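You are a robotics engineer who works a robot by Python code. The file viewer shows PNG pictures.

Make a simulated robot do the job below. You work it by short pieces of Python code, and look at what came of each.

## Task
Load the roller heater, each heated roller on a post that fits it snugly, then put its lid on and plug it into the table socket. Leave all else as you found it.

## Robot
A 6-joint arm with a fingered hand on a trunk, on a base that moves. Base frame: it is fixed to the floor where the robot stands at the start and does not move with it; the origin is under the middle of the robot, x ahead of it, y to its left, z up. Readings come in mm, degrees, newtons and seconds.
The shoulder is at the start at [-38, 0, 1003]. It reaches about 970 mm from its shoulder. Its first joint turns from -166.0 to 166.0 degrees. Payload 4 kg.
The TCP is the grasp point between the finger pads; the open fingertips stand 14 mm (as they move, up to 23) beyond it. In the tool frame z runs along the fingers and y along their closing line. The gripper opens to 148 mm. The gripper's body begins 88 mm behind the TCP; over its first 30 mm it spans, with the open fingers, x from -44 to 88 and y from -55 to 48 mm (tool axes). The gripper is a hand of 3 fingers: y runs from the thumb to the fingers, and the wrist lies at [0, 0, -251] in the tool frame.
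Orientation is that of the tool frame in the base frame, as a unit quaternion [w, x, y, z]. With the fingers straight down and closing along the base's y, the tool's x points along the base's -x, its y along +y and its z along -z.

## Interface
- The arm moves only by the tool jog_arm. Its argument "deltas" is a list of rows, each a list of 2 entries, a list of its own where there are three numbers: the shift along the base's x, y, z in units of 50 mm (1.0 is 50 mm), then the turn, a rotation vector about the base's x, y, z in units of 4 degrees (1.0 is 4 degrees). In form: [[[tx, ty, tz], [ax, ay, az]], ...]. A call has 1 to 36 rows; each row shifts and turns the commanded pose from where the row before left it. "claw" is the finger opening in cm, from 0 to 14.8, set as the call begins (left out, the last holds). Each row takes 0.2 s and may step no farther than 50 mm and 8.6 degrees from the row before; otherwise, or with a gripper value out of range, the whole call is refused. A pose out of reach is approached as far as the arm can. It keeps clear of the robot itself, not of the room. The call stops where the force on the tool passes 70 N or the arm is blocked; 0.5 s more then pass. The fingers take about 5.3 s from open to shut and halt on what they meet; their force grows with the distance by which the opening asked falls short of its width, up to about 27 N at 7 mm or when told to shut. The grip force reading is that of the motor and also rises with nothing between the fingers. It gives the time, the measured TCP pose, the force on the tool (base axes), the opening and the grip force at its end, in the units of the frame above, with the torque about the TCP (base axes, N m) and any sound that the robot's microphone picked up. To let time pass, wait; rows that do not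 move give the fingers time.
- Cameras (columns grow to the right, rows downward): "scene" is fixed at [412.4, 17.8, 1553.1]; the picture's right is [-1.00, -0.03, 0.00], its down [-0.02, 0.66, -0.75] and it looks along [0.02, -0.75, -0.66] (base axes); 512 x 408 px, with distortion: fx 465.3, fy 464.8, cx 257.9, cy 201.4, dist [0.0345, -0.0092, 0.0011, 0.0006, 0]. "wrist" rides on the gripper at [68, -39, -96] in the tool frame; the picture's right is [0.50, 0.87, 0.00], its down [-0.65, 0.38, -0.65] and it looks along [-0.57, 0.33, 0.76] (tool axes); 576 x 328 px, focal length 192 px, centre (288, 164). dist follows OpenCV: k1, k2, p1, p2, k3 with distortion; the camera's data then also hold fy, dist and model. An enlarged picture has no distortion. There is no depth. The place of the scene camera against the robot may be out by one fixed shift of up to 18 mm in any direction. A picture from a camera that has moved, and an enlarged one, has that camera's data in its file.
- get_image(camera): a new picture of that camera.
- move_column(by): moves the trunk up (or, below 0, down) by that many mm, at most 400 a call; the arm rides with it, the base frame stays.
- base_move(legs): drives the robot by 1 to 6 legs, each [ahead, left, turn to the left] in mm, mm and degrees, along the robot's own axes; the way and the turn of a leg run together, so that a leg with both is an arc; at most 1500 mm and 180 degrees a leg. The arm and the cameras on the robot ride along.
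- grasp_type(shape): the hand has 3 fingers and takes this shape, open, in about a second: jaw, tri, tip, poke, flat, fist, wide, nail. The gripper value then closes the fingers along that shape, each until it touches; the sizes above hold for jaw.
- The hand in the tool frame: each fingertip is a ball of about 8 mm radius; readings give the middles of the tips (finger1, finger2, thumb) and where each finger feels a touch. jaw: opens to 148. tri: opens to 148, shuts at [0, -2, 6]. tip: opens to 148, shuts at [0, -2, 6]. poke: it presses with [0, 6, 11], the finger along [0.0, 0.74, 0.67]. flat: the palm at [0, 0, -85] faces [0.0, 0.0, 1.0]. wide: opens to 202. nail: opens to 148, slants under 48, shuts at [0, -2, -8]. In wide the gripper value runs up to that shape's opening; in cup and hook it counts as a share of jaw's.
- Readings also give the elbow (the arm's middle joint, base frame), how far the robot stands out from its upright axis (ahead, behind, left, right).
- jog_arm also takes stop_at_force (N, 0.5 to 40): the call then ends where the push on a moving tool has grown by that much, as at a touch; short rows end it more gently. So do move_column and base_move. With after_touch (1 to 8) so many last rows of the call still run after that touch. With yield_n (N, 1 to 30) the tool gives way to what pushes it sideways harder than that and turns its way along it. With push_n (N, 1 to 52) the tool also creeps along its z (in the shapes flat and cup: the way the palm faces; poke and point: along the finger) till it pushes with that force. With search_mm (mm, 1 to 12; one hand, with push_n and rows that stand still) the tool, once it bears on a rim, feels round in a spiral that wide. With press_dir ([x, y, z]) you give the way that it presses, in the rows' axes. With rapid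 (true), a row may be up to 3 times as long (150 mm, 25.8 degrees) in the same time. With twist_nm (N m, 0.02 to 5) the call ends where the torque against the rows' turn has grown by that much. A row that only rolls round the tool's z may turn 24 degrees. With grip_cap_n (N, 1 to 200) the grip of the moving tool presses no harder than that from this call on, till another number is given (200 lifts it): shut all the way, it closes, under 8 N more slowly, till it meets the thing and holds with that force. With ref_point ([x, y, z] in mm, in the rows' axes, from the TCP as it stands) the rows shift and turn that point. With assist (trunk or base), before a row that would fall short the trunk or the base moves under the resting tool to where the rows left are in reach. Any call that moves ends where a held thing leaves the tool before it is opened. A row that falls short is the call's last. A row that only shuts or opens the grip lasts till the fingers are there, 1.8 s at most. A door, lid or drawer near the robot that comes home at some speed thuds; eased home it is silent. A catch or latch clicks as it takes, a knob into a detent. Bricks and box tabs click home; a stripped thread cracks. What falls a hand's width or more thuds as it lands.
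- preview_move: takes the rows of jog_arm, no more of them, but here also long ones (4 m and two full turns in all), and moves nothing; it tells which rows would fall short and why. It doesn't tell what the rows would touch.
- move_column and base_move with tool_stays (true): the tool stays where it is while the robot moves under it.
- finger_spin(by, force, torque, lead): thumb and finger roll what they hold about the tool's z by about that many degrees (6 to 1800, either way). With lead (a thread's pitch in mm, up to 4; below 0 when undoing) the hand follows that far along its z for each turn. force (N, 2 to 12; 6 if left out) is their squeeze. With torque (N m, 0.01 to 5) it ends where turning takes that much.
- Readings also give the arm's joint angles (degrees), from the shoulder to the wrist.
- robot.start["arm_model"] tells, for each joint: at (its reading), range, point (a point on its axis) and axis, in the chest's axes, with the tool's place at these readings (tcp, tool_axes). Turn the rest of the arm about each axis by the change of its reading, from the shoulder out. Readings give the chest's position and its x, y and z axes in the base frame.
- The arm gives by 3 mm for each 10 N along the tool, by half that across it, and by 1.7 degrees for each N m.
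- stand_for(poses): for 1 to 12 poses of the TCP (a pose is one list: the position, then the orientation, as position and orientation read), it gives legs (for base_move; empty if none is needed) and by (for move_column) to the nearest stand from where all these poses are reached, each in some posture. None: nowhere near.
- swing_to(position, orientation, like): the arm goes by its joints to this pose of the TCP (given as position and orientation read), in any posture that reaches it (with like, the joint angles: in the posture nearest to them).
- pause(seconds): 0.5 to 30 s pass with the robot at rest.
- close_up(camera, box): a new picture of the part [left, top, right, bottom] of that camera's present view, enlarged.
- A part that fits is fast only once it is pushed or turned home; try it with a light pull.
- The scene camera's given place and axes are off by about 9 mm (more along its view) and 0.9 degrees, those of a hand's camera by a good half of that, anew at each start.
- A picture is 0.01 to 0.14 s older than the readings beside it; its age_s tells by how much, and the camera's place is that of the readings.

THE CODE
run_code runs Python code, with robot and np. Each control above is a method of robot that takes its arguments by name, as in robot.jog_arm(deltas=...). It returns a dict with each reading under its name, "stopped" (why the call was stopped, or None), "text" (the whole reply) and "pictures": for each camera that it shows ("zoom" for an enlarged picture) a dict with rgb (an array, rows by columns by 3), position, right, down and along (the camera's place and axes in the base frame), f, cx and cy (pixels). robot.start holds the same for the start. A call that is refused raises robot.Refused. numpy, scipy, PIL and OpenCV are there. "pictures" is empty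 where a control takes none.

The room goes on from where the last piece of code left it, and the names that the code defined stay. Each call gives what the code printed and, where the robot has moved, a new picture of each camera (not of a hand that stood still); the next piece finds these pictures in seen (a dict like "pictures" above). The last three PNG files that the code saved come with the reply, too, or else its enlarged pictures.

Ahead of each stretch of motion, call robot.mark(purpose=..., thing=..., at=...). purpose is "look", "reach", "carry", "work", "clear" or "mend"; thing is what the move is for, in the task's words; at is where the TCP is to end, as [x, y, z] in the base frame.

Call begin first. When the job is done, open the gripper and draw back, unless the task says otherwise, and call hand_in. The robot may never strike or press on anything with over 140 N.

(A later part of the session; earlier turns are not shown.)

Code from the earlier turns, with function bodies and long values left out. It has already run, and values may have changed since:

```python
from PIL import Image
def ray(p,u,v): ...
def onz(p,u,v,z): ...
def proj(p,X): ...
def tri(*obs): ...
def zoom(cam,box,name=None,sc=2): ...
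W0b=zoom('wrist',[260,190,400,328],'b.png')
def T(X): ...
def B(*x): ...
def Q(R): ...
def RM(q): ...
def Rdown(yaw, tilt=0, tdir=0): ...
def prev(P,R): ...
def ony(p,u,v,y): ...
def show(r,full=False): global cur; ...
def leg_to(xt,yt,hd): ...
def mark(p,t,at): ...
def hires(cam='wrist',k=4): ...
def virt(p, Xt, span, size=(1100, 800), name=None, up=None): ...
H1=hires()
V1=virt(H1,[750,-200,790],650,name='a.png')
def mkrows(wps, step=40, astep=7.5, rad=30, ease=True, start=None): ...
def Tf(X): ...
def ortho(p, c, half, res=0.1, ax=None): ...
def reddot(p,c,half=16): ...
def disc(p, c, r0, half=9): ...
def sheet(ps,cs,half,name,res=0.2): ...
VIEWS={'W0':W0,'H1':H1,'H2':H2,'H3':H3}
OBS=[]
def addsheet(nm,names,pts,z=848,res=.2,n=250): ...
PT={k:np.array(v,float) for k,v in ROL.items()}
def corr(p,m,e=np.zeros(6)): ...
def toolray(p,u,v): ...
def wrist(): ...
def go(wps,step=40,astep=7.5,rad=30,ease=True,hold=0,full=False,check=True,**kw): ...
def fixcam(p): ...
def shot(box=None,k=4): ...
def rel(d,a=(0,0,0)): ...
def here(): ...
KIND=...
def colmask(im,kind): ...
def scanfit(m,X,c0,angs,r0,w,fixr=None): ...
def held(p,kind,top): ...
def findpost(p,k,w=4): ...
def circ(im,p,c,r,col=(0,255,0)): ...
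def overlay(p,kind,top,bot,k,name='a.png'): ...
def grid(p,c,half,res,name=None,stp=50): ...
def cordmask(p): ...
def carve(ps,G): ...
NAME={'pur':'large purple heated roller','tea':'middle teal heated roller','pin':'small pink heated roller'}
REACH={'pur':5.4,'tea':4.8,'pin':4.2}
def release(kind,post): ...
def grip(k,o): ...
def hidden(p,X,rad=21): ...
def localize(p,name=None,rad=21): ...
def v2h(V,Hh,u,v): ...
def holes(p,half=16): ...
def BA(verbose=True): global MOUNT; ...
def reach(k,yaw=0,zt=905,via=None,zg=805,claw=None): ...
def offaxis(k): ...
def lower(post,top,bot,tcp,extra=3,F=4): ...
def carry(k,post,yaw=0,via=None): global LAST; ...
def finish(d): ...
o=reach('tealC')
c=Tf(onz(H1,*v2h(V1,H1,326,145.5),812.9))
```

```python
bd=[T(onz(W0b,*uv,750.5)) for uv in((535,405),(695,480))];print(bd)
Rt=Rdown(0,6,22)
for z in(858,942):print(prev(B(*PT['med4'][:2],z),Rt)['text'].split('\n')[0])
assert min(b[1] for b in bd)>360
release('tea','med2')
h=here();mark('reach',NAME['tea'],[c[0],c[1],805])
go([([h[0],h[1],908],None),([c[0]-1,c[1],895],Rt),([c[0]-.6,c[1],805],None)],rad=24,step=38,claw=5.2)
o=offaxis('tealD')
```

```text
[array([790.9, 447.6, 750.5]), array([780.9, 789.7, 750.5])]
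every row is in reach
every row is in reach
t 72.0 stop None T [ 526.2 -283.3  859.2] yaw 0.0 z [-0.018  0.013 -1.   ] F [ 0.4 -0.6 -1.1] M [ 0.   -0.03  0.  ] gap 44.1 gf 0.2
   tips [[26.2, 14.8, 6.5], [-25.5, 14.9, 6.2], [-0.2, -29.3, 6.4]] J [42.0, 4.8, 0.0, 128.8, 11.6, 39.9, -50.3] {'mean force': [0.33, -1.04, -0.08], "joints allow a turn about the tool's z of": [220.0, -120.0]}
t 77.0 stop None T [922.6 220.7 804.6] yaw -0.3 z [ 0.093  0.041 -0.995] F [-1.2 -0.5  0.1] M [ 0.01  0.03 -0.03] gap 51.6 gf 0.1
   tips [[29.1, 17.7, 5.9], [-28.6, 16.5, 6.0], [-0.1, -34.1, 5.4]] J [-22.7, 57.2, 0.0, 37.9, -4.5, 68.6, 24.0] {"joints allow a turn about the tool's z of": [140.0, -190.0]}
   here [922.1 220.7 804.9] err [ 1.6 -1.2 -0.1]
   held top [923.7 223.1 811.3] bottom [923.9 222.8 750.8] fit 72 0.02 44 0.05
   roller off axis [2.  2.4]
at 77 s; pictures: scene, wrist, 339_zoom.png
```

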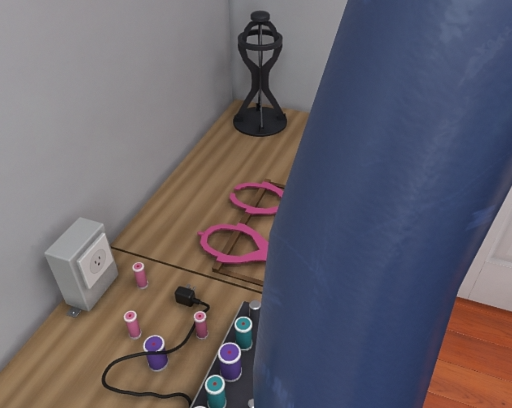

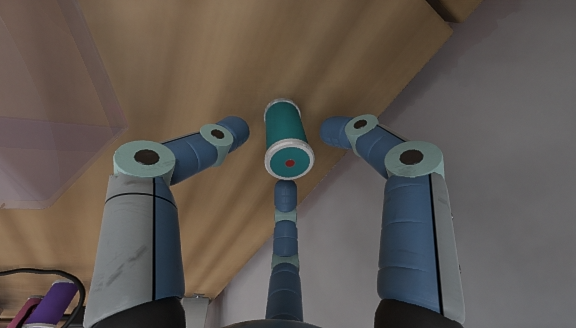

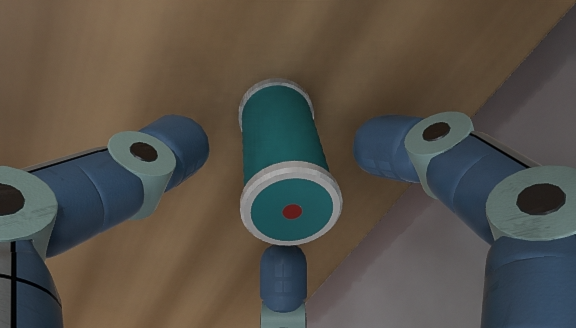

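```python
HL1=shot(k=3)
def carry(k,post,R=None,via=None):
    g=PT[post];h=here();mark('carry',NAME[k[:3]],[g[0],g[1],860]);d=(g-h)[:2];L=np.linalg.norm(d);d/=L
    if via is None:via=[([h[0],h[1],900],None),([h[0]+d[0]*70,h[1]+d[1]*70,942],None)] if L>190 else [([h[0],h[1],942],None)]
    go(via+[([g[0],g[1],942],Rdown(0) if R is None else R),([g[0],g[1],920],None)],rad=30,step=36)
    p=shot(k=3);n=localize(p,'P'+post,KIND[k[:3]]['rim']+3);top,bot=held(p,k[:3],here()+[0,0,8]);off=g-bot;print('   off',off.round(2));overlay(p,k[:3],top,bot,post)
    global LAST
    LAST=(post,top,bot,Tf(p['tcp']))
    assert n>=2 and np.hypot(*off[:2])<6 and np.hypot(*(top-bot)[:2])<6
    return LAST
grip('tealD',(o-[.6,.2])*.8)
h=here()
d=finish(lower(*carry('tealD','med4',Rt,via=[([h[0],h[1],880],None),([h[0]-60,h[1]-60,942],None)])))
```

```text
t 78.5 stop None T [922.8 222.  805.1] yaw -0.3 z [ 0.093  0.041 -0.995] F [0.5 0.4 0.6] M [0.02 0.01 0.01] gap 25.0 gf 9.9
   tips [[18.2, 11.3, 5.3], [-18.4, 11.2, 6.4], [0.0, -18.3, 5.9]] J [-22.8, 57.5, 0.0, 37.2, -4.5, 68.9, 24.0] {'mean force': [-0.01, 0.09, 0.22], 'touch': [[13.0, 7.5, 5.0], [-14.3, 9.8, 6.6], [-0.4, -11.5, 6.1]], "joints allow a turn about the tool's z of": [140.0, -190.0]}
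   held top [926.1 220.4 810.8] bottom [926.5 220.9 750.3] fit 72 0.06 44 0.09
t 83.1 stop None T [ 526.2 -167.1  920.7] yaw -0.3 z [ 0.106  0.039 -0.994] F [-0.2  1.   0.1] M [-0.06 -0.02 -0.03] gap 25.9 gf 7.0
   tips [[18.6, 11.4, 4.6], [-19.9, 11.6, 4.9], [-0.1, -17.3, 5.3]] J [29.8, -15.4, 0.0, 138.8, 15.3, 43.6, -39.6] {'touch': [[12.7, 9.0, 5.4], [-13.5, 10.2, 5.1], [0.7, -12.0, 6.4]], "joints allow a turn about the tool's z of": [210.0, -130.0]}
   here [ 525.2 -167.9  920.5] err [-1.   0.3  0.5]
   feat {'big1': [-1.4, -0.2], 'onbig2': [-1.7, -0.7], 'sm1': [-1.3, -0.5], 'sm3': [-1.1, -1.2], 'pinkA': [-1.9, -0.5]}
   loc [1.01 1.19 0.56] rms 0.37
   new onbig3 [ 0.8 -0.4 14.3]
   new onmed2 [ 0.  -1.5 14.3]
   held top [ 529.  -168.5  928.2] bottom [ 530.7 -168.7  867.7] fit 72 0.1 44 0.09
   off [ -4.49   0.54 -12.99]
t 86.6 stop stopped in row 14: the force on the tool changed by as much as was asked; the commanded pose now lies on the row's line, as far along as the tool got T [ 522.9 -167.4  860. ] yaw -0.0 z [ 0.079  0.042 -0.996] F [-0.7 -0.2  1.2] M [-0.02 -0.01  0.01] gap 24.8 gf 7.9
   tips [[18.0, 11.4, 5.8], [-18.9, 11.6, 4.1], [0.3, -18.3, 6.2]] J [28.1, -6.8, 0.0, 142.6, 17.9, 32.7, -42.2] {'touch': [[13.5, 9.6, 4.9], [-13.8, 10.0, 4.9], [0.2, -11.8, 5.5]], "joints allow a turn about the tool's z of": [210.0, -130.0], 'stopped in row 14': "the force on the tool changed by as much as was asked; the commanded pose now lies on the row's line, as far along as the tool got"}
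   sank below post top 47.5
at 87 s; pictures: scene, wrist, b.png, a.png
```

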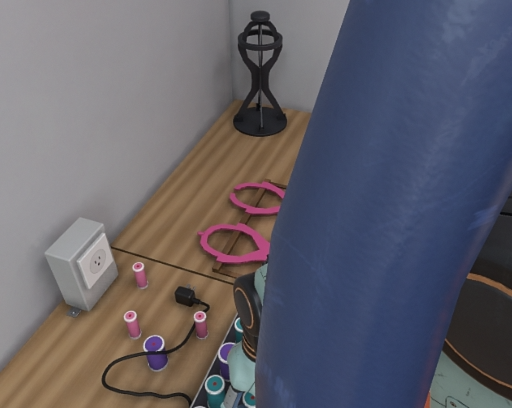

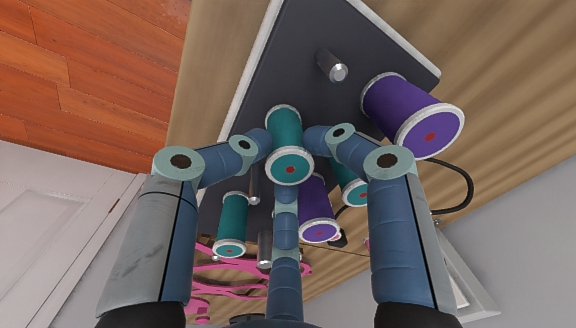

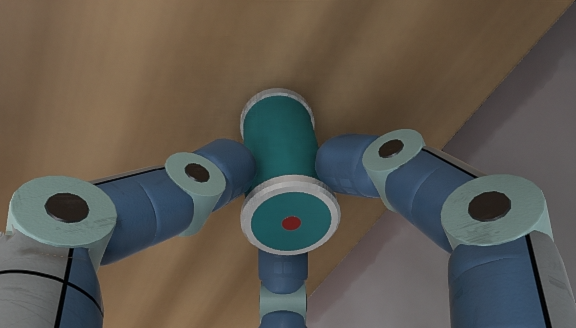

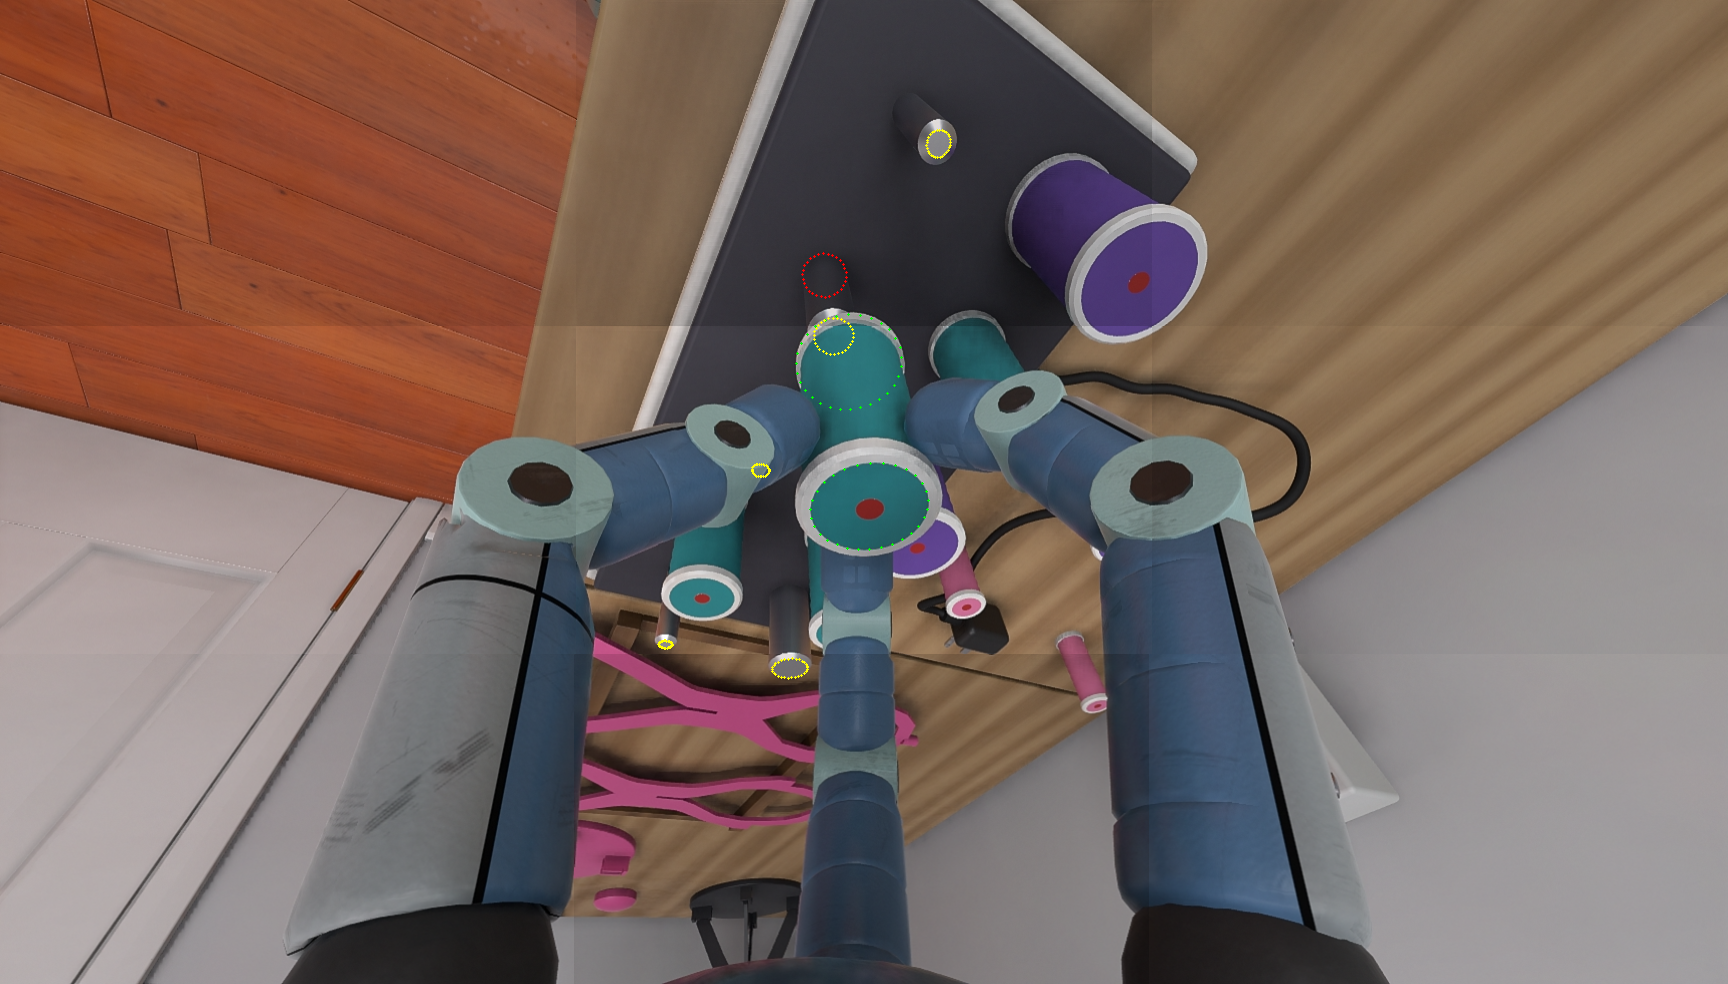

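```python
BA(False)
print(prev(B(*PT['sm3'][:2],855),Rdown(0))['text'].split('\n')[0]);print(prev(B(*PT['sm3'][:2],855),Rdown(0,3,0))['text'].split('\n')[0])
release('tea','med4')
o=reach('pinkB',zt=908)
HB=shot(k=4)
assert np.hypot(*o)<6
Image.fromarray(HB['rgb']).resize((1728,984)).save('c.png')
grip('pinkB',o*.8)
```

```text
mount [ 2.62 -1.41  0.23 -0.08 -0.23  0.08] sd [0.59 1.79 2.12 0.05 0.06 0.07] rms 0.27 z [811.5 851.4]
every row is in reach
every row is in reach
t 87.8 stop None T [ 524.4 -168.   859.4] yaw -0.0 z [ 0.079  0.042 -0.996] F [0.3 0.1 0.5] M [ 0.03  0.   -0.03] gap 45.1 gf 0.0
   tips [[26.1, 15.3, 5.7], [-25.6, 15.2, 5.2], [0.4, -30.1, 6.0]] J [28.0, -6.6, 0.0, 142.5, 18.1, 32.5, -42.2] {'mean force': [-0.73, -0.04, 1.07], "joints allow a turn about the tool's z of": [210.0, -130.0]}
t 91.3 stop None T [ 815.1 -254.4  804.4] yaw -0.1 z [-0.001 -0.002 -1.   ] F [-0.2 -0.2 -0.4] M [-0.    0.01  0.01] gap 43.2 gf 0.0
   tips [[25.5, 14.6, 6.1], [-24.7, 14.9, 5.8], [-0.7, -29.1, 5.5]] J [20.2, 36.8, 0.0, 78.7, 4.6, 54.0, -22.1] {"joints allow a turn about the tool's z of": [190.0, -150.0]}
   here [ 815.2 -255.3  803.9] err [-1.2  1.7 -1.1]
   held top [ 816.6 -259.8  808.9] bottom [ 816.7 -260.2  748.4] fit 72 0.04 44 0.08
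   roller off axis [ 1.3 -3.7]
t 92.7 stop None T [ 817.1 -258.8  803.4] yaw -0.1 z [ 0.    -0.003 -1.   ] F [ 0.5 -0.7 -0.2] M [ 0.   -0.01 -0.01] gap 18.9 gf 8.4
   tips [[15.9, 9.0, 6.2], [-14.2, 8.5, 6.2], [0.0, -17.1, 5.8]] J [20.4, 37.1, 0.0, 78.2, 4.6, 54.2, -22.4] {'mean force': [-0.28, -0.18, 0.32], 'touch': [[11.5, 5.6, 6.0], [-9.6, 4.7, 6.9], [0.1, -11.8, 6.2]], "joints allow a turn about the tool's z of": [190.0, -150.0]}
   held top [ 817.1 -258.8  810.3] bottom [ 817.6 -259.4  749.8] fit 72 0.03 44 0.06
at 93 s; pictures: scene, wrist, c.png, b.png
```

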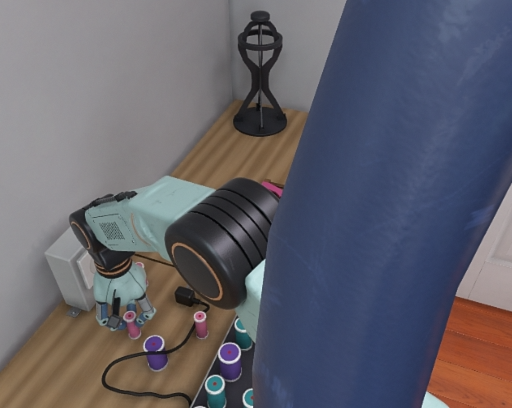

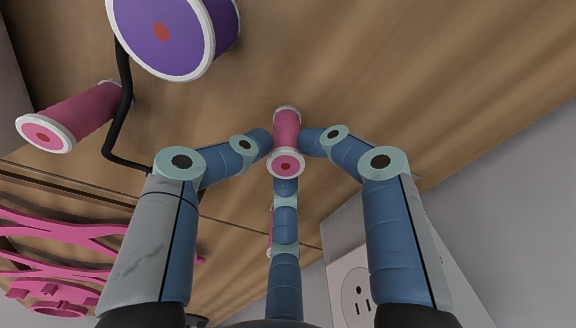

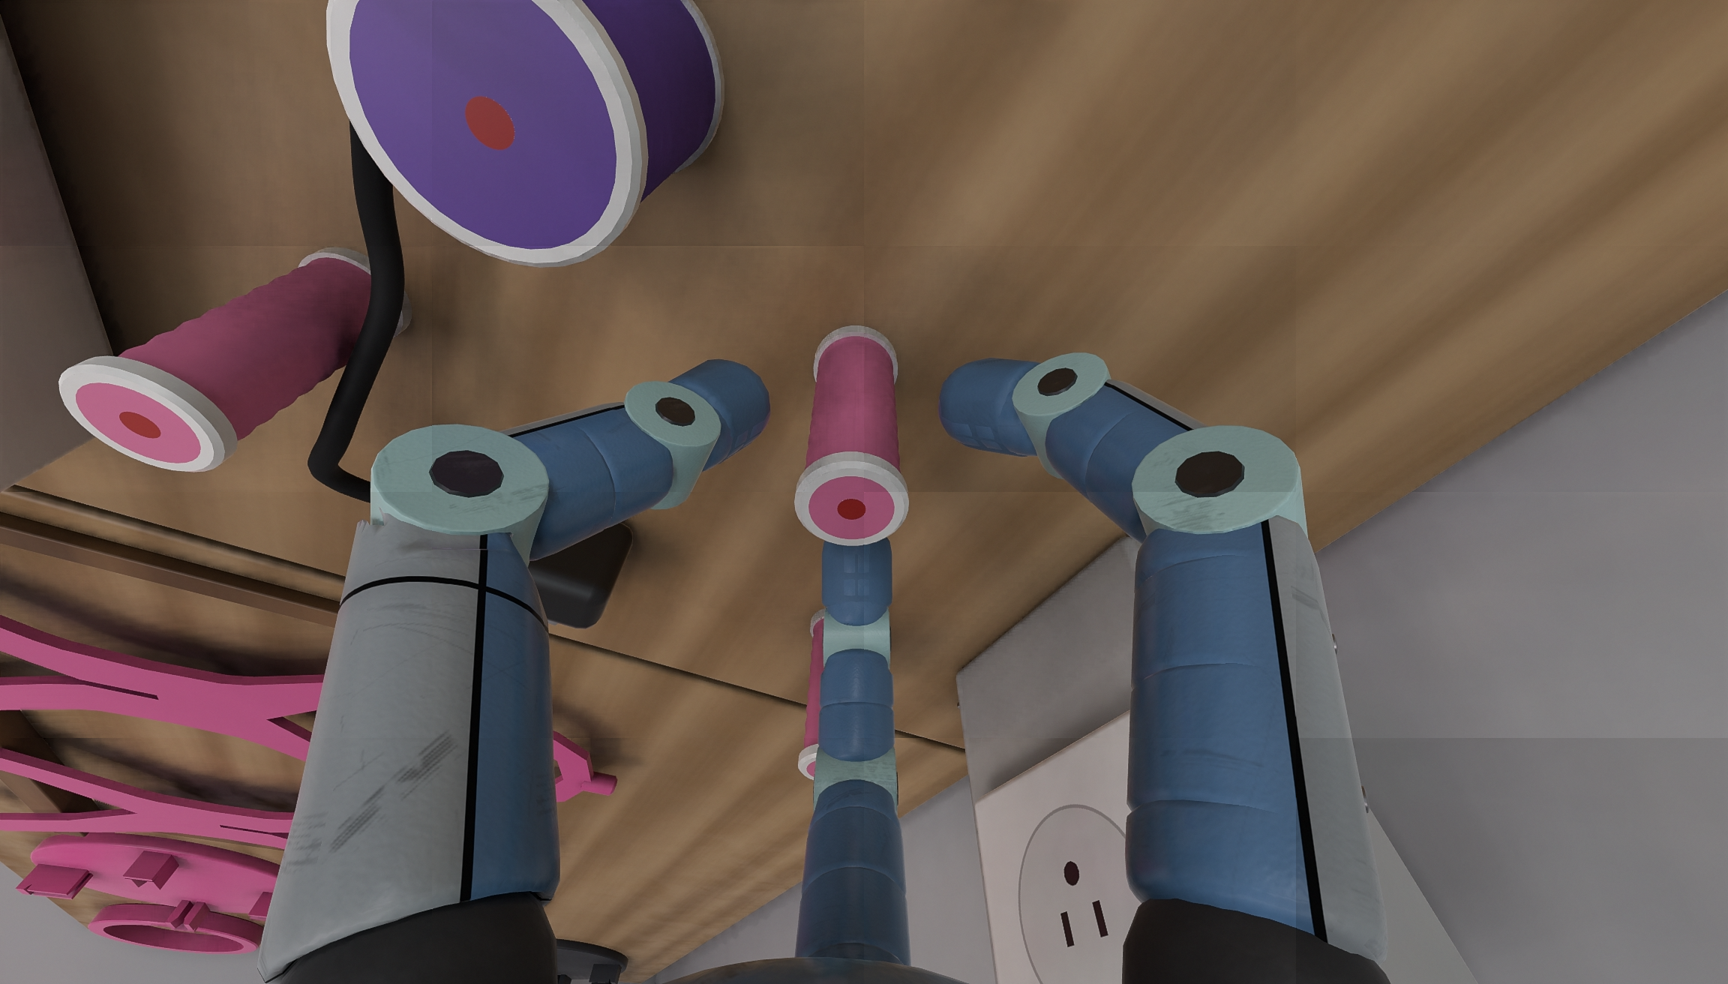

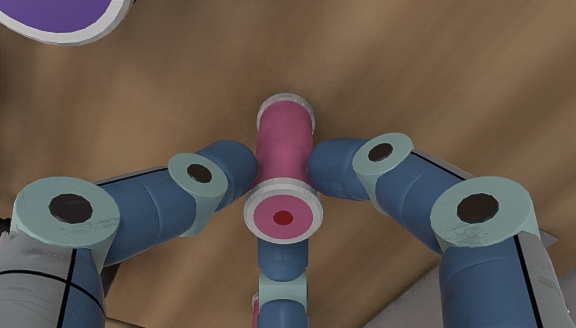

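```python
h=here()
d=finish(lower(*carry('pinkB','sm3',via=[([h[0],h[1],910],None),([h[0]-60,h[1]+30,942],None)])))
```

```text
t 96.2 stop None T [ 524.3 -109.6  921.1] yaw 0.0 z [-0.004  0.001 -1.   ] F [ 0.4 -0.2  0.6] M [ 0.01 -0.01 -0.02] gap 20.8 gf 9.7
   tips [[16.5, 8.7, 5.2], [-14.2, 8.5, 6.2], [-0.2, -17.4, 4.8]] J [12.8, -15.9, 0.0, 137.9, 3.2, 47.3, -14.4] {'touch': [[11.3, 5.9, 5.4], [-10.4, 4.1, 6.3], [0.1, -11.8, 4.9]], "joints allow a turn about the tool's z of": [180.0, -150.0]}
   here [ 524.2 -109.4  920.6] err [-1.4  0.8  0.6]
   feat {'big1': [-1.3, 1.5], 'onmed3': [-1.3, -0.8], 'sm1': [-0.9, 1.7], 'sm2': [-1.0, 1.1], 'pinkA': [-1.6, 1.5]}
   loc [0.67 0.35 1.01] rms 0.52
   new onmed4 [ 1.  -0.6 14.3]
   held top [ 525.7 -109.3  927.3] bottom [ 525.6 -108.9  866.8] fit 72 0.04 44 0.05
   off [ -0.02  -1.3  -13.31]
t 100.0 stop stopped in row 15: the force on the tool changed by as much as was asked; the commanded pose now lies on the row's line, as far along as the tool got T [ 524.5 -112.2  858.5] yaw 0.0 z [-0.004  0.001 -1.   ] F [1.3 0.6 0.6] M [ 0.01 -0.01 -0.02] gap 20.3 gf 9.4
   tips [[16.5, 8.7, 5.2], [-14.2, 8.5, 6.2], [-0.2, -17.4, 4.8]] J [12.8, -7.7, 0.0, 142.5, 4.2, 34.6, -15.7] {'touch': [[11.1, 6.4, 5.2], [-9.0, 4.5, 5.7], [0.4, -12.3, 4.4]], "joints allow a turn about the tool's z of": [190.0, -150.0], 'stopped in row 15': "the force on the tool changed by as much as was asked; the commanded pose now lies on the row's line, as far along as the tool got"}
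   sank below post top 48.6
at 100 s; pictures: scene, wrist, a.png
```

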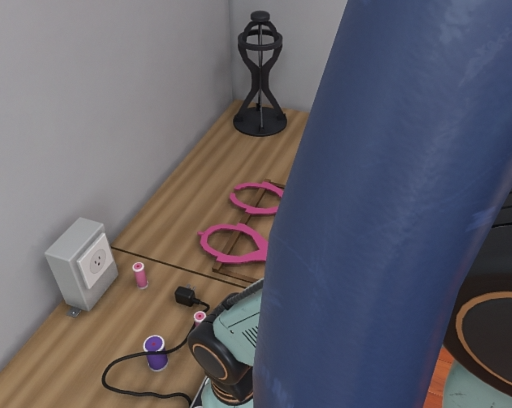

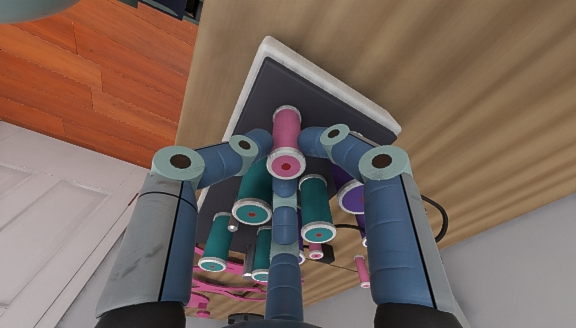

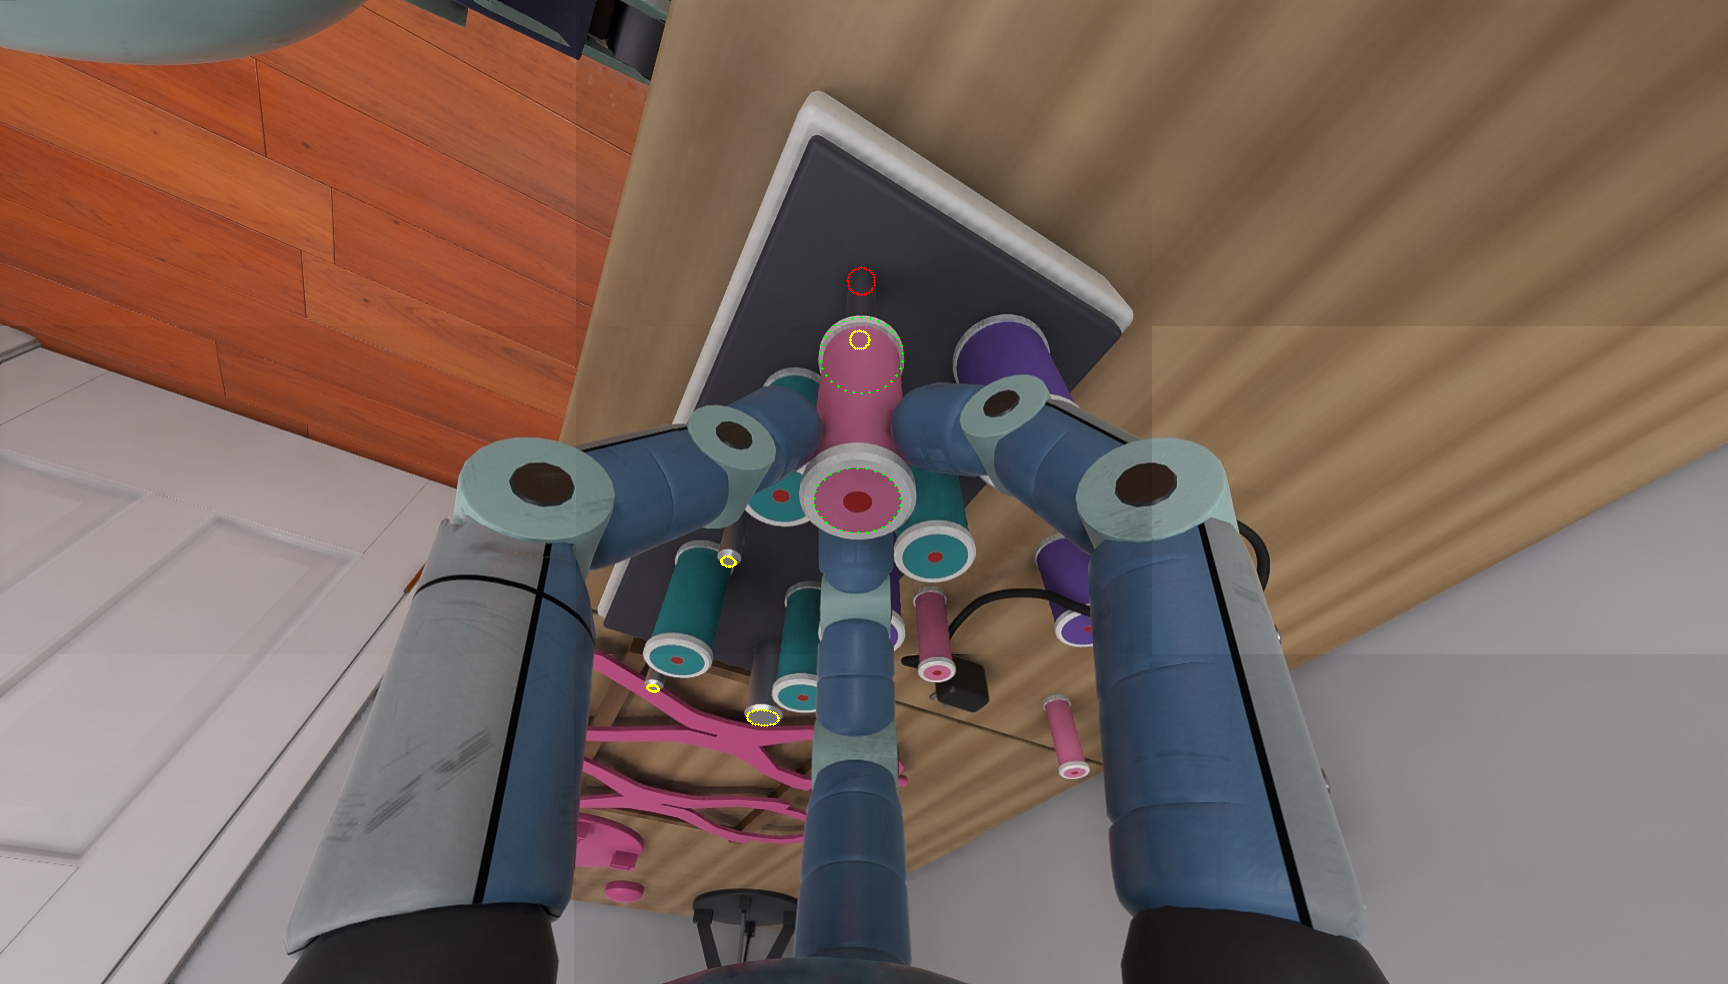

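```python
def reach(k,R=None,zt=905,via=None,zg=804,claw=None):
    c=PT[k];h=here();mark('reach',NAME[k[:3]],[c[0],c[1],zg])
    wp=[([h[0],h[1],zt],None)]+(via or [])+[([c[0],c[1],min(zt,890) if via is None else via[-1][0][2]],Rdown(0) if R is None else R),([c[0],c[1],zg],None)]
    go(wp,rad=24,step=36,claw=claw or REACH[k[:3]])
    return offaxis(k)
BA(False)
release('pin','sm3')
Rc=Rdown(15,3,15)
o=reach('pinkC',Rc,via=[([700,-245,900],Rdown(8,2,15)),([835,-350,865],Rc)])
assert np.hypot(*o)<6
grip('pinkC',o*.8)
h=here()
d=finish(lower(*carry('pinkC','sm2',Rdown(0,3,0),via=[([h[0],h[1],870],None),([h[0]-90,h[1]+30,942],None)])))
```

```text
mount [ 2.7  -1.4   0.1  -0.09 -0.23  0.08] sd [0.58 1.79 2.11 0.05 0.06 0.07] rms 0.26 z [811.6 851.5]
t 101.0 stop None T [ 524.5 -112.5  858.2] yaw 0.0 z [-0.004  0.001 -1.   ] F [-0.4 -0.1 -0.1] M [ 0.04 -0.04  0.  ] gap 37.4 gf 0.1
   tips [[23.3, 13.2, 6.7], [-23.0, 12.8, 5.4], [-0.3, -25.8, 5.7]] J [12.8, -7.6, 0.0, 142.5, 4.2, 34.5, -15.7] {'mean force': [0.39, 0.39, 0.37], "joints allow a turn about the tool's z of": [190.0, -150.0]}
t 104.8 stop None T [ 872.2 -368.5  804.6] yaw 15.1 z [ 0.05   0.019 -0.999] F [-0.9  0.7  0. ] M [-0.02  0.   -0.01] gap 43.2 gf 0.1
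   tips [[25.5, 14.3, 6.2], [-24.7, 14.2, 5.9], [0.2, -29.3, 5.6]] J [28.4, 53.3, 0.0, 46.9, 8.1, 67.8, -45.7] {"joints allow a turn about the tool's z of": [210.0, -120.0]}
   here [ 871.  -368.5  803.9] err [ 0.4  0.6 -0.1]
   held top [ 870.1 -370.9  809.3] bottom [ 870.2 -371.2  748.8] fit 72 0.05 44 0.06
   roller off axis [ 0.4 -2.4]
t 106.3 stop None T [ 870.2 -370.6  804.9] yaw 15.1 z [ 0.05   0.019 -0.999] F [-0.4  0.1 -0.1] M [-0.   -0.02  0.05] gap 21.3 gf 10.2
   tips [[15.2, 9.0, 5.2], [-13.0, 7.0, 4.5], [0.3, -18.5, 4.1]] J [28.6, 53.4, 0.0, 46.6, 8.1, 68.1, -45.9] {'mean force': [0.02, 0.56, -0.01], 'touch': [[10.6, 5.2, 5.1], [-9.3, 4.4, 5.4], [1.3, -12.8, 4.6]], "joints allow a turn about the tool's z of": [210.0, -120.0]}
   held top [ 871.1 -368.9  811.6] bottom [ 872.7 -370.1  751.1] fit 72 0.06 44 0.07
t 109.9 stop None T [ 526.2 -228.7  920.5] yaw 0.4 z [ 0.049 -0.007 -0.999] F [-0.4 -0.1  0.2] M [-0.03  0.03 -0.02] gap 21.1 gf 9.9
   tips [[14.7, 7.9, 5.2], [-13.0, 7.0, 4.5], [0.1, -17.7, 6.0]] J [36.9, -9.4, 0.0, 133.0, 11.6, 45.4, -44.2] {'touch': [[10.7, 4.9, 4.6], [-8.2, 4.3, 4.3], [1.7, -13.2, 5.9]], "joints allow a turn about the tool's z of": [210.0, -120.0]}
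   here [ 526.2 -227.8  920.3] err [-0.7 -1.8  0.3]
   feat {'onmed1': [1.7, 1.3], 'onmed3': [0.9, 0.4], 'onbig3': [0.8, 1.1], 'sm1': [0.9, -0.4], 'onmed2': [0.8, 0.5], 'onmed4': [0.8, 1.4], 'pinkA': [1.2, 0.1], 'purA': [1.0, 0.3]}
   loc [-0.62 -0.82 -0.58] rms 0.59
   held top [ 524.6 -225.8  927. ] bottom [ 527.1 -227.7  866.5] fit 72 0.1 44 0.06
   off [ -0.24   1.76 -12.94]
t 113.2 stop stopped in row 14: the force on the tool changed by as much as was asked; the commanded pose now lies on the row's line, as far along as the tool got T [ 528.5 -227.2  864.5] yaw 0.3 z [ 0.015  0.024 -1.   ] F [-1.5 -0.6 -1.3] M [-0.05  0.02  0.01] gap 21.1 gf 9.5
   tips [[14.7, 7.9, 5.2], [-13.0, 7.0, 4.5], [0.6, -18.3, 5.7]] J [35.4, -1.2, 0.0, 134.7, 13.1, 38.2, -45.2] {'touch': [[11.4, 3.8, 5.4], [-8.5, 3.8, 5.4], [1.2, -13.5, 5.6]], "joints allow a turn about the tool's z of": [210.0, -120.0], 'stopped in row 14': "the force on the tool changed by as much as was asked; the commanded pose now lies on the row's line, as far along as the tool got"}
   sank below post top 42.1
t 114.4 stop stopped in row 2: the force on the tool changed by as much as was asked; the commanded pose now lies on the row's line, as far along as the tool got T [ 528.5 -227.1  860.7] yaw 0.3 z [ 0.015  0.024 -1.   ] F [-0.8 -0.9  1.4] M [0.02 0.02 0.02] gap 22.6 gf 9.9
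   tips [[14.7, 7.9, 5.2], [-13.0, 7.0, 4.5], [-0.1, -19.1, 4.9]] J [35.3, -0.4, 0.0, 135.0, 13.5, 37.1, -45.6] {'touch': [[11.4, 4.7, 3.9], [-9.3, 3.9, 5.2], [0.9, -13.7, 4.1]], "joints allow a turn about the tool's z of": [210.0, -120.0], 'stopped in row 2': "the force on the tool changed by as much as was asked; the commanded pose now lies on the row's line, as far along as the tool got"}
   sank 46.8
at 114 s; pictures: scene, wrist, b.png, a.png
```

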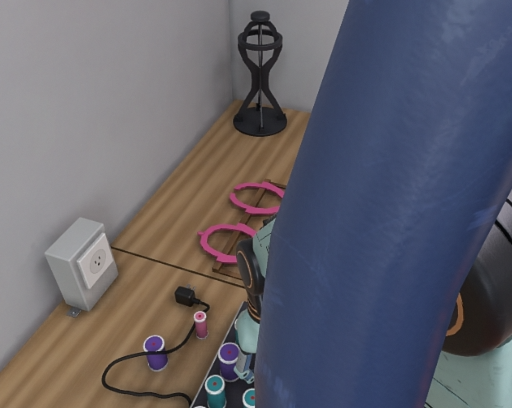

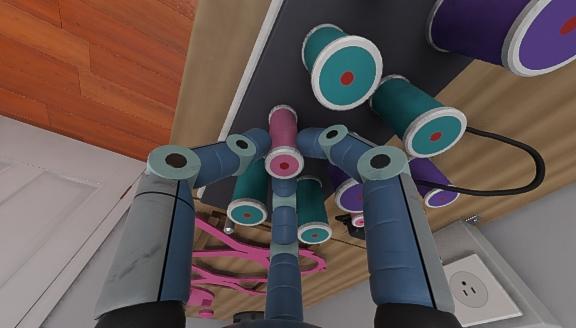

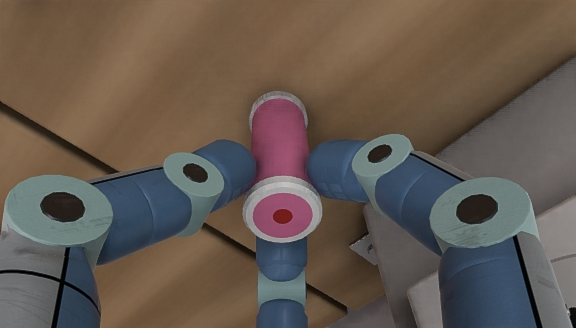

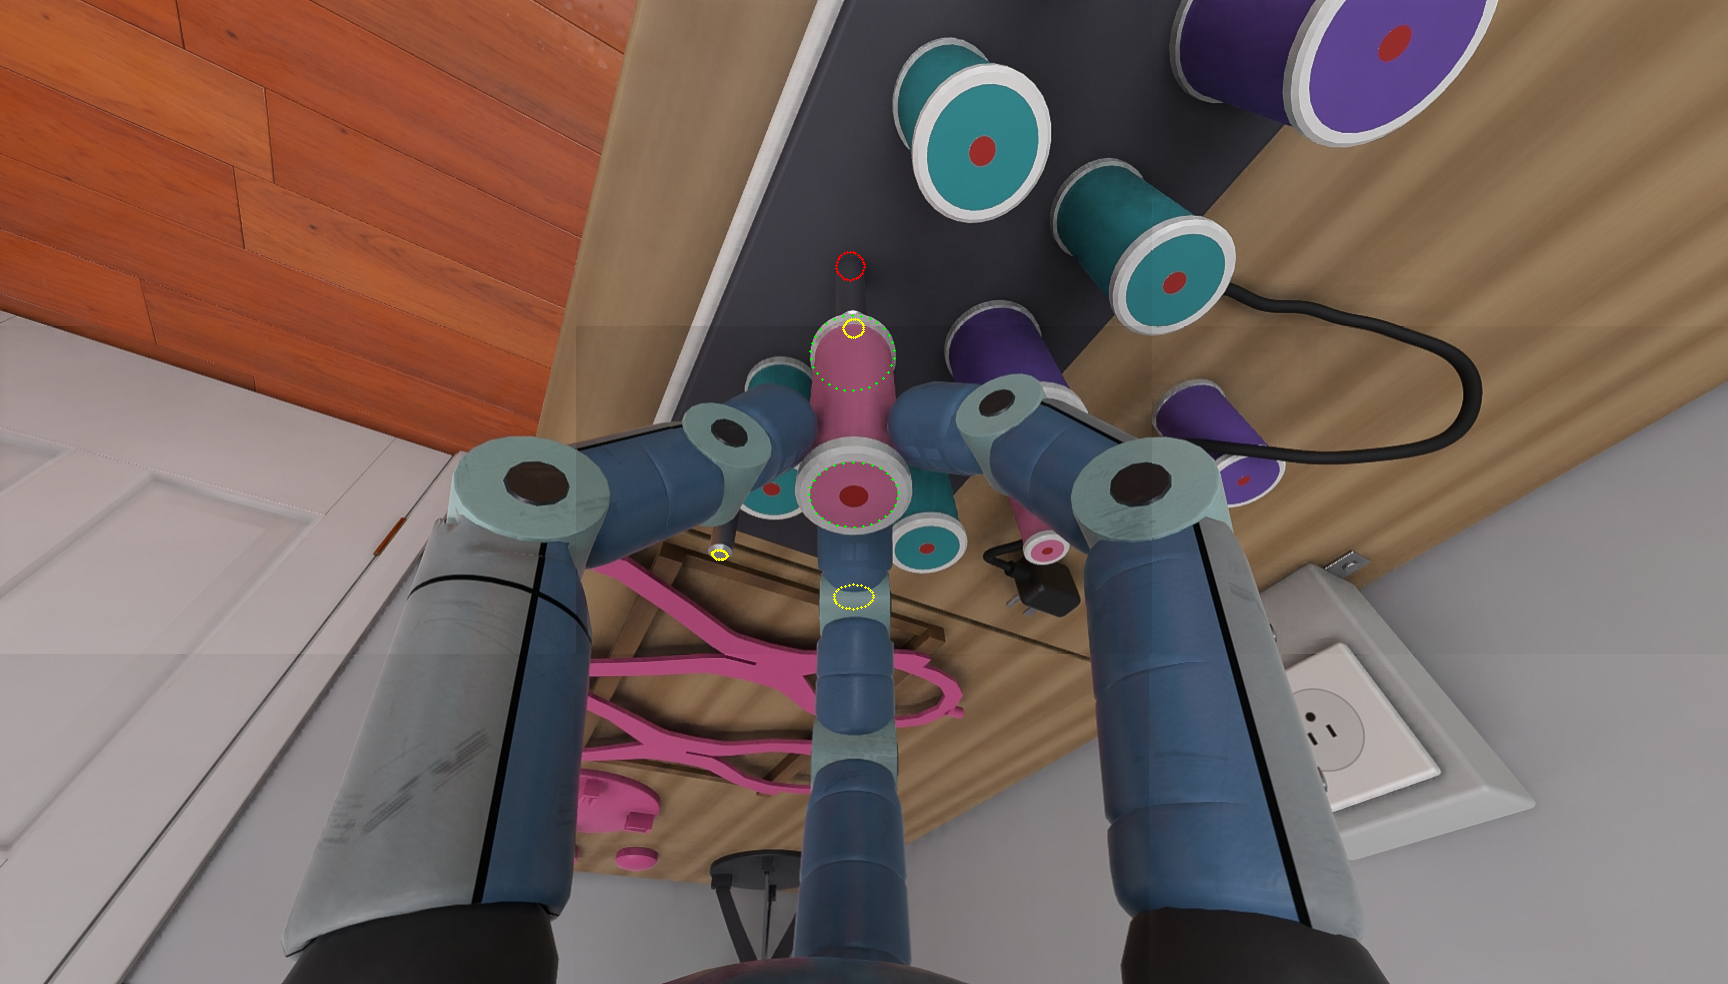

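```python
BA(False)
release('pin','sm2')
o=reach('pinkA',Rdown(45),via=[([670,-294,903],Rdown(42))])
HA=shot(k=4)
Image.fromarray(HA['rgb']).resize((1728,984)).save('c.png')
VIEWS['HA']=HA
for k in('pinkA','purA'):
    d_=reddot(HA,PT[k])
    if d_:OBS.append(('HA',k,*d_[0],.0008))
assert np.hypot(*o)<6
grip('pinkA',o*.8)
d=finish(lower(*carry('pinkA','sm1'),F=5))
```

```text
mount [ 2.62 -1.21  0.07 -0.08 -0.23  0.08] sd [0.56 1.76 2.09 0.05 0.06 0.07] rms 0.27 z [811.8 851.7]
t 115.6 stop None T [ 528.3 -225.3  859.8] yaw 0.3 z [ 0.015  0.024 -1.   ] F [-0.  -0.5 -0.8] M [ 0.03  0.03 -0.04] gap 39.4 gf 0.1
   tips [[23.1, 13.7, 5.4], [-23.1, 12.3, 6.3], [0.6, -27.2, 5.1]] J [35.1, -0.5, 0.0, 135.0, 13.4, 37.1, -45.3] {'mean force': [-0.75, -0.55, 0.4], "joints allow a turn about the tool's z of": [210.0, -120.0]}
t 118.7 stop None T [ 690.8 -304.8  803.8] yaw 45.0 z [-0.004  0.001 -1.   ] F [-0.1  0.1 -0.1] M [ 0.    0.   -0.02] gap 43.5 gf 0.0
   tips [[25.2, 13.7, 5.7], [-24.7, 13.6, 6.1], [-0.1, -28.8, 5.6]] J [30.5, 25.9, 0.0, 102.1, 8.3, 42.8, -80.7] {"joints allow a turn about the tool's z of": [250.0, -90.0]}
   here [ 690.5 -304.7  803.7] err [-0.9 -0.6 -0.3]
   held top [ 692.5 -304.8  809.8] bottom [ 692.8 -304.9  749.3] fit 72 0.03 44 0.07
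   roller off axis [ 2.4 -0.2]
t 120.2 stop None T [ 692.9 -305.5  804.9] yaw 45.0 z [-0.004  0.001 -1.   ] F [ 0.6 -0.2 -0.3] M [ 0.   -0.01  0.05] gap 20.8 gf 6.7
   tips [[14.9, 8.8, 6.6], [-13.0, 7.6, 4.9], [0.3, -18.2, 4.9]] J [30.4, 26.2, 0.0, 101.6, 8.2, 42.9, -80.6] {'mean force': [-0.16, 0.06, 0.37], 'touch': [[11.1, 5.2, 6.7], [-7.9, 4.7, 4.7], [1.5, -12.9, 5.6]], "joints allow a turn about the tool's z of": [250.0, -90.0]}
   held top [ 692.2 -305.   809.9] bottom [ 693.1 -305.1  749.4] fit 72 0.05 44 0.04
t 123.3 stop None T [ 526.1 -343.5  919.9] yaw 0.0 z [-0.003 -0.    -1.   ] F [-1.   0.5  0.2] M [ 0.02 -0.03 -0.03] gap 21.4 gf 9.8
   tips [[14.7, 8.3, 5.3], [-12.2, 6.6, 3.3], [0.3, -18.2, 4.9]] J [50.1, 3.8, 0.0, 118.4, 11.0, 51.1, -56.1] {'touch': [[11.1, 4.3, 6.1], [-7.5, 3.9, 5.0], [0.7, -14.0, 5.3]], "joints allow a turn about the tool's z of": [220.0, -110.0]}
   here [ 526.8 -343.2  919.9] err [-1.4 -1.3 -0.1]
   feat {'onmed1': [0.3, -0.4], 'onbig2': [0.2, -0.7], 'onmed2': [0.5, 0.1], 'purA': [-0.5, -0.5]}
   loc [-0.59  0.26  0.55] rms 0.31
   held top [ 523.8 -339.   930.6] bottom [ 526.9 -343.8  870.1] fit 72 0.19 44 0.04
   off [  1.29   1.96 -16.38]
t 126.9 stop stopped in row 15: the force on the tool changed by as much as was asked; the commanded pose now lies on the row's line, as far along as the tool got T [ 530.6 -344.6  857.9] yaw 0.0 z [-0.048  0.074 -0.996] F [-1.  -0.   1.5] M [ 0.   -0.03 -0.01] gap 21.5 gf 9.7
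   tips [[14.9, 7.3, 6.4], [-13.5, 7.3, 4.6], [0.3, -18.2, 4.9]] J [48.8, 13.1, 0.0, 117.3, 12.4, 47.9, -57.1] {'touch': [[10.9, 4.2, 5.9], [-7.5, 4.1, 5.0], [0.1, -14.2, 4.9]], "joints allow a turn about the tool's z of": [230.0, -110.0], 'stopped in row 15': "the force on the tool changed by as much as was asked; the commanded pose now lies on the row's line, as far along as the tool got"}
   sank below post top 45.6
t 128.0 stop stopped in row 2: the force on the tool changed by as much as was asked; the commanded pose now lies on the row's line, as far along as the tool got T [ 530.3 -344.4  857.8] yaw 0.0 z [-0.051  0.073 -0.996] F [ 0.1 -0.4  3.5] M [-0.03 -0.02  0.  ] gap 20.4 gf 9.8
   tips [[14.9, 7.3, 6.4], [-13.5, 7.3, 4.6], [0.5, -18.7, 5.8]] J [48.9, 13.1, 0.0, 117.4, 12.3, 47.9, -57.1] {'touch': [[11.4, 4.1, 6.4], [-8.5, 4.5, 4.6], [1.1, -14.5, 6.2]], "joints allow a turn about the tool's z of": [230.0, -110.0], 'stopped in row 2': "the force on the tool changed by as much as was asked; the commanded pose now lies on the row's line, as far along as the tool got"}
   sank 45.7
at 128 s; pictures: scene, wrist, c.png, b.png, a.png
```

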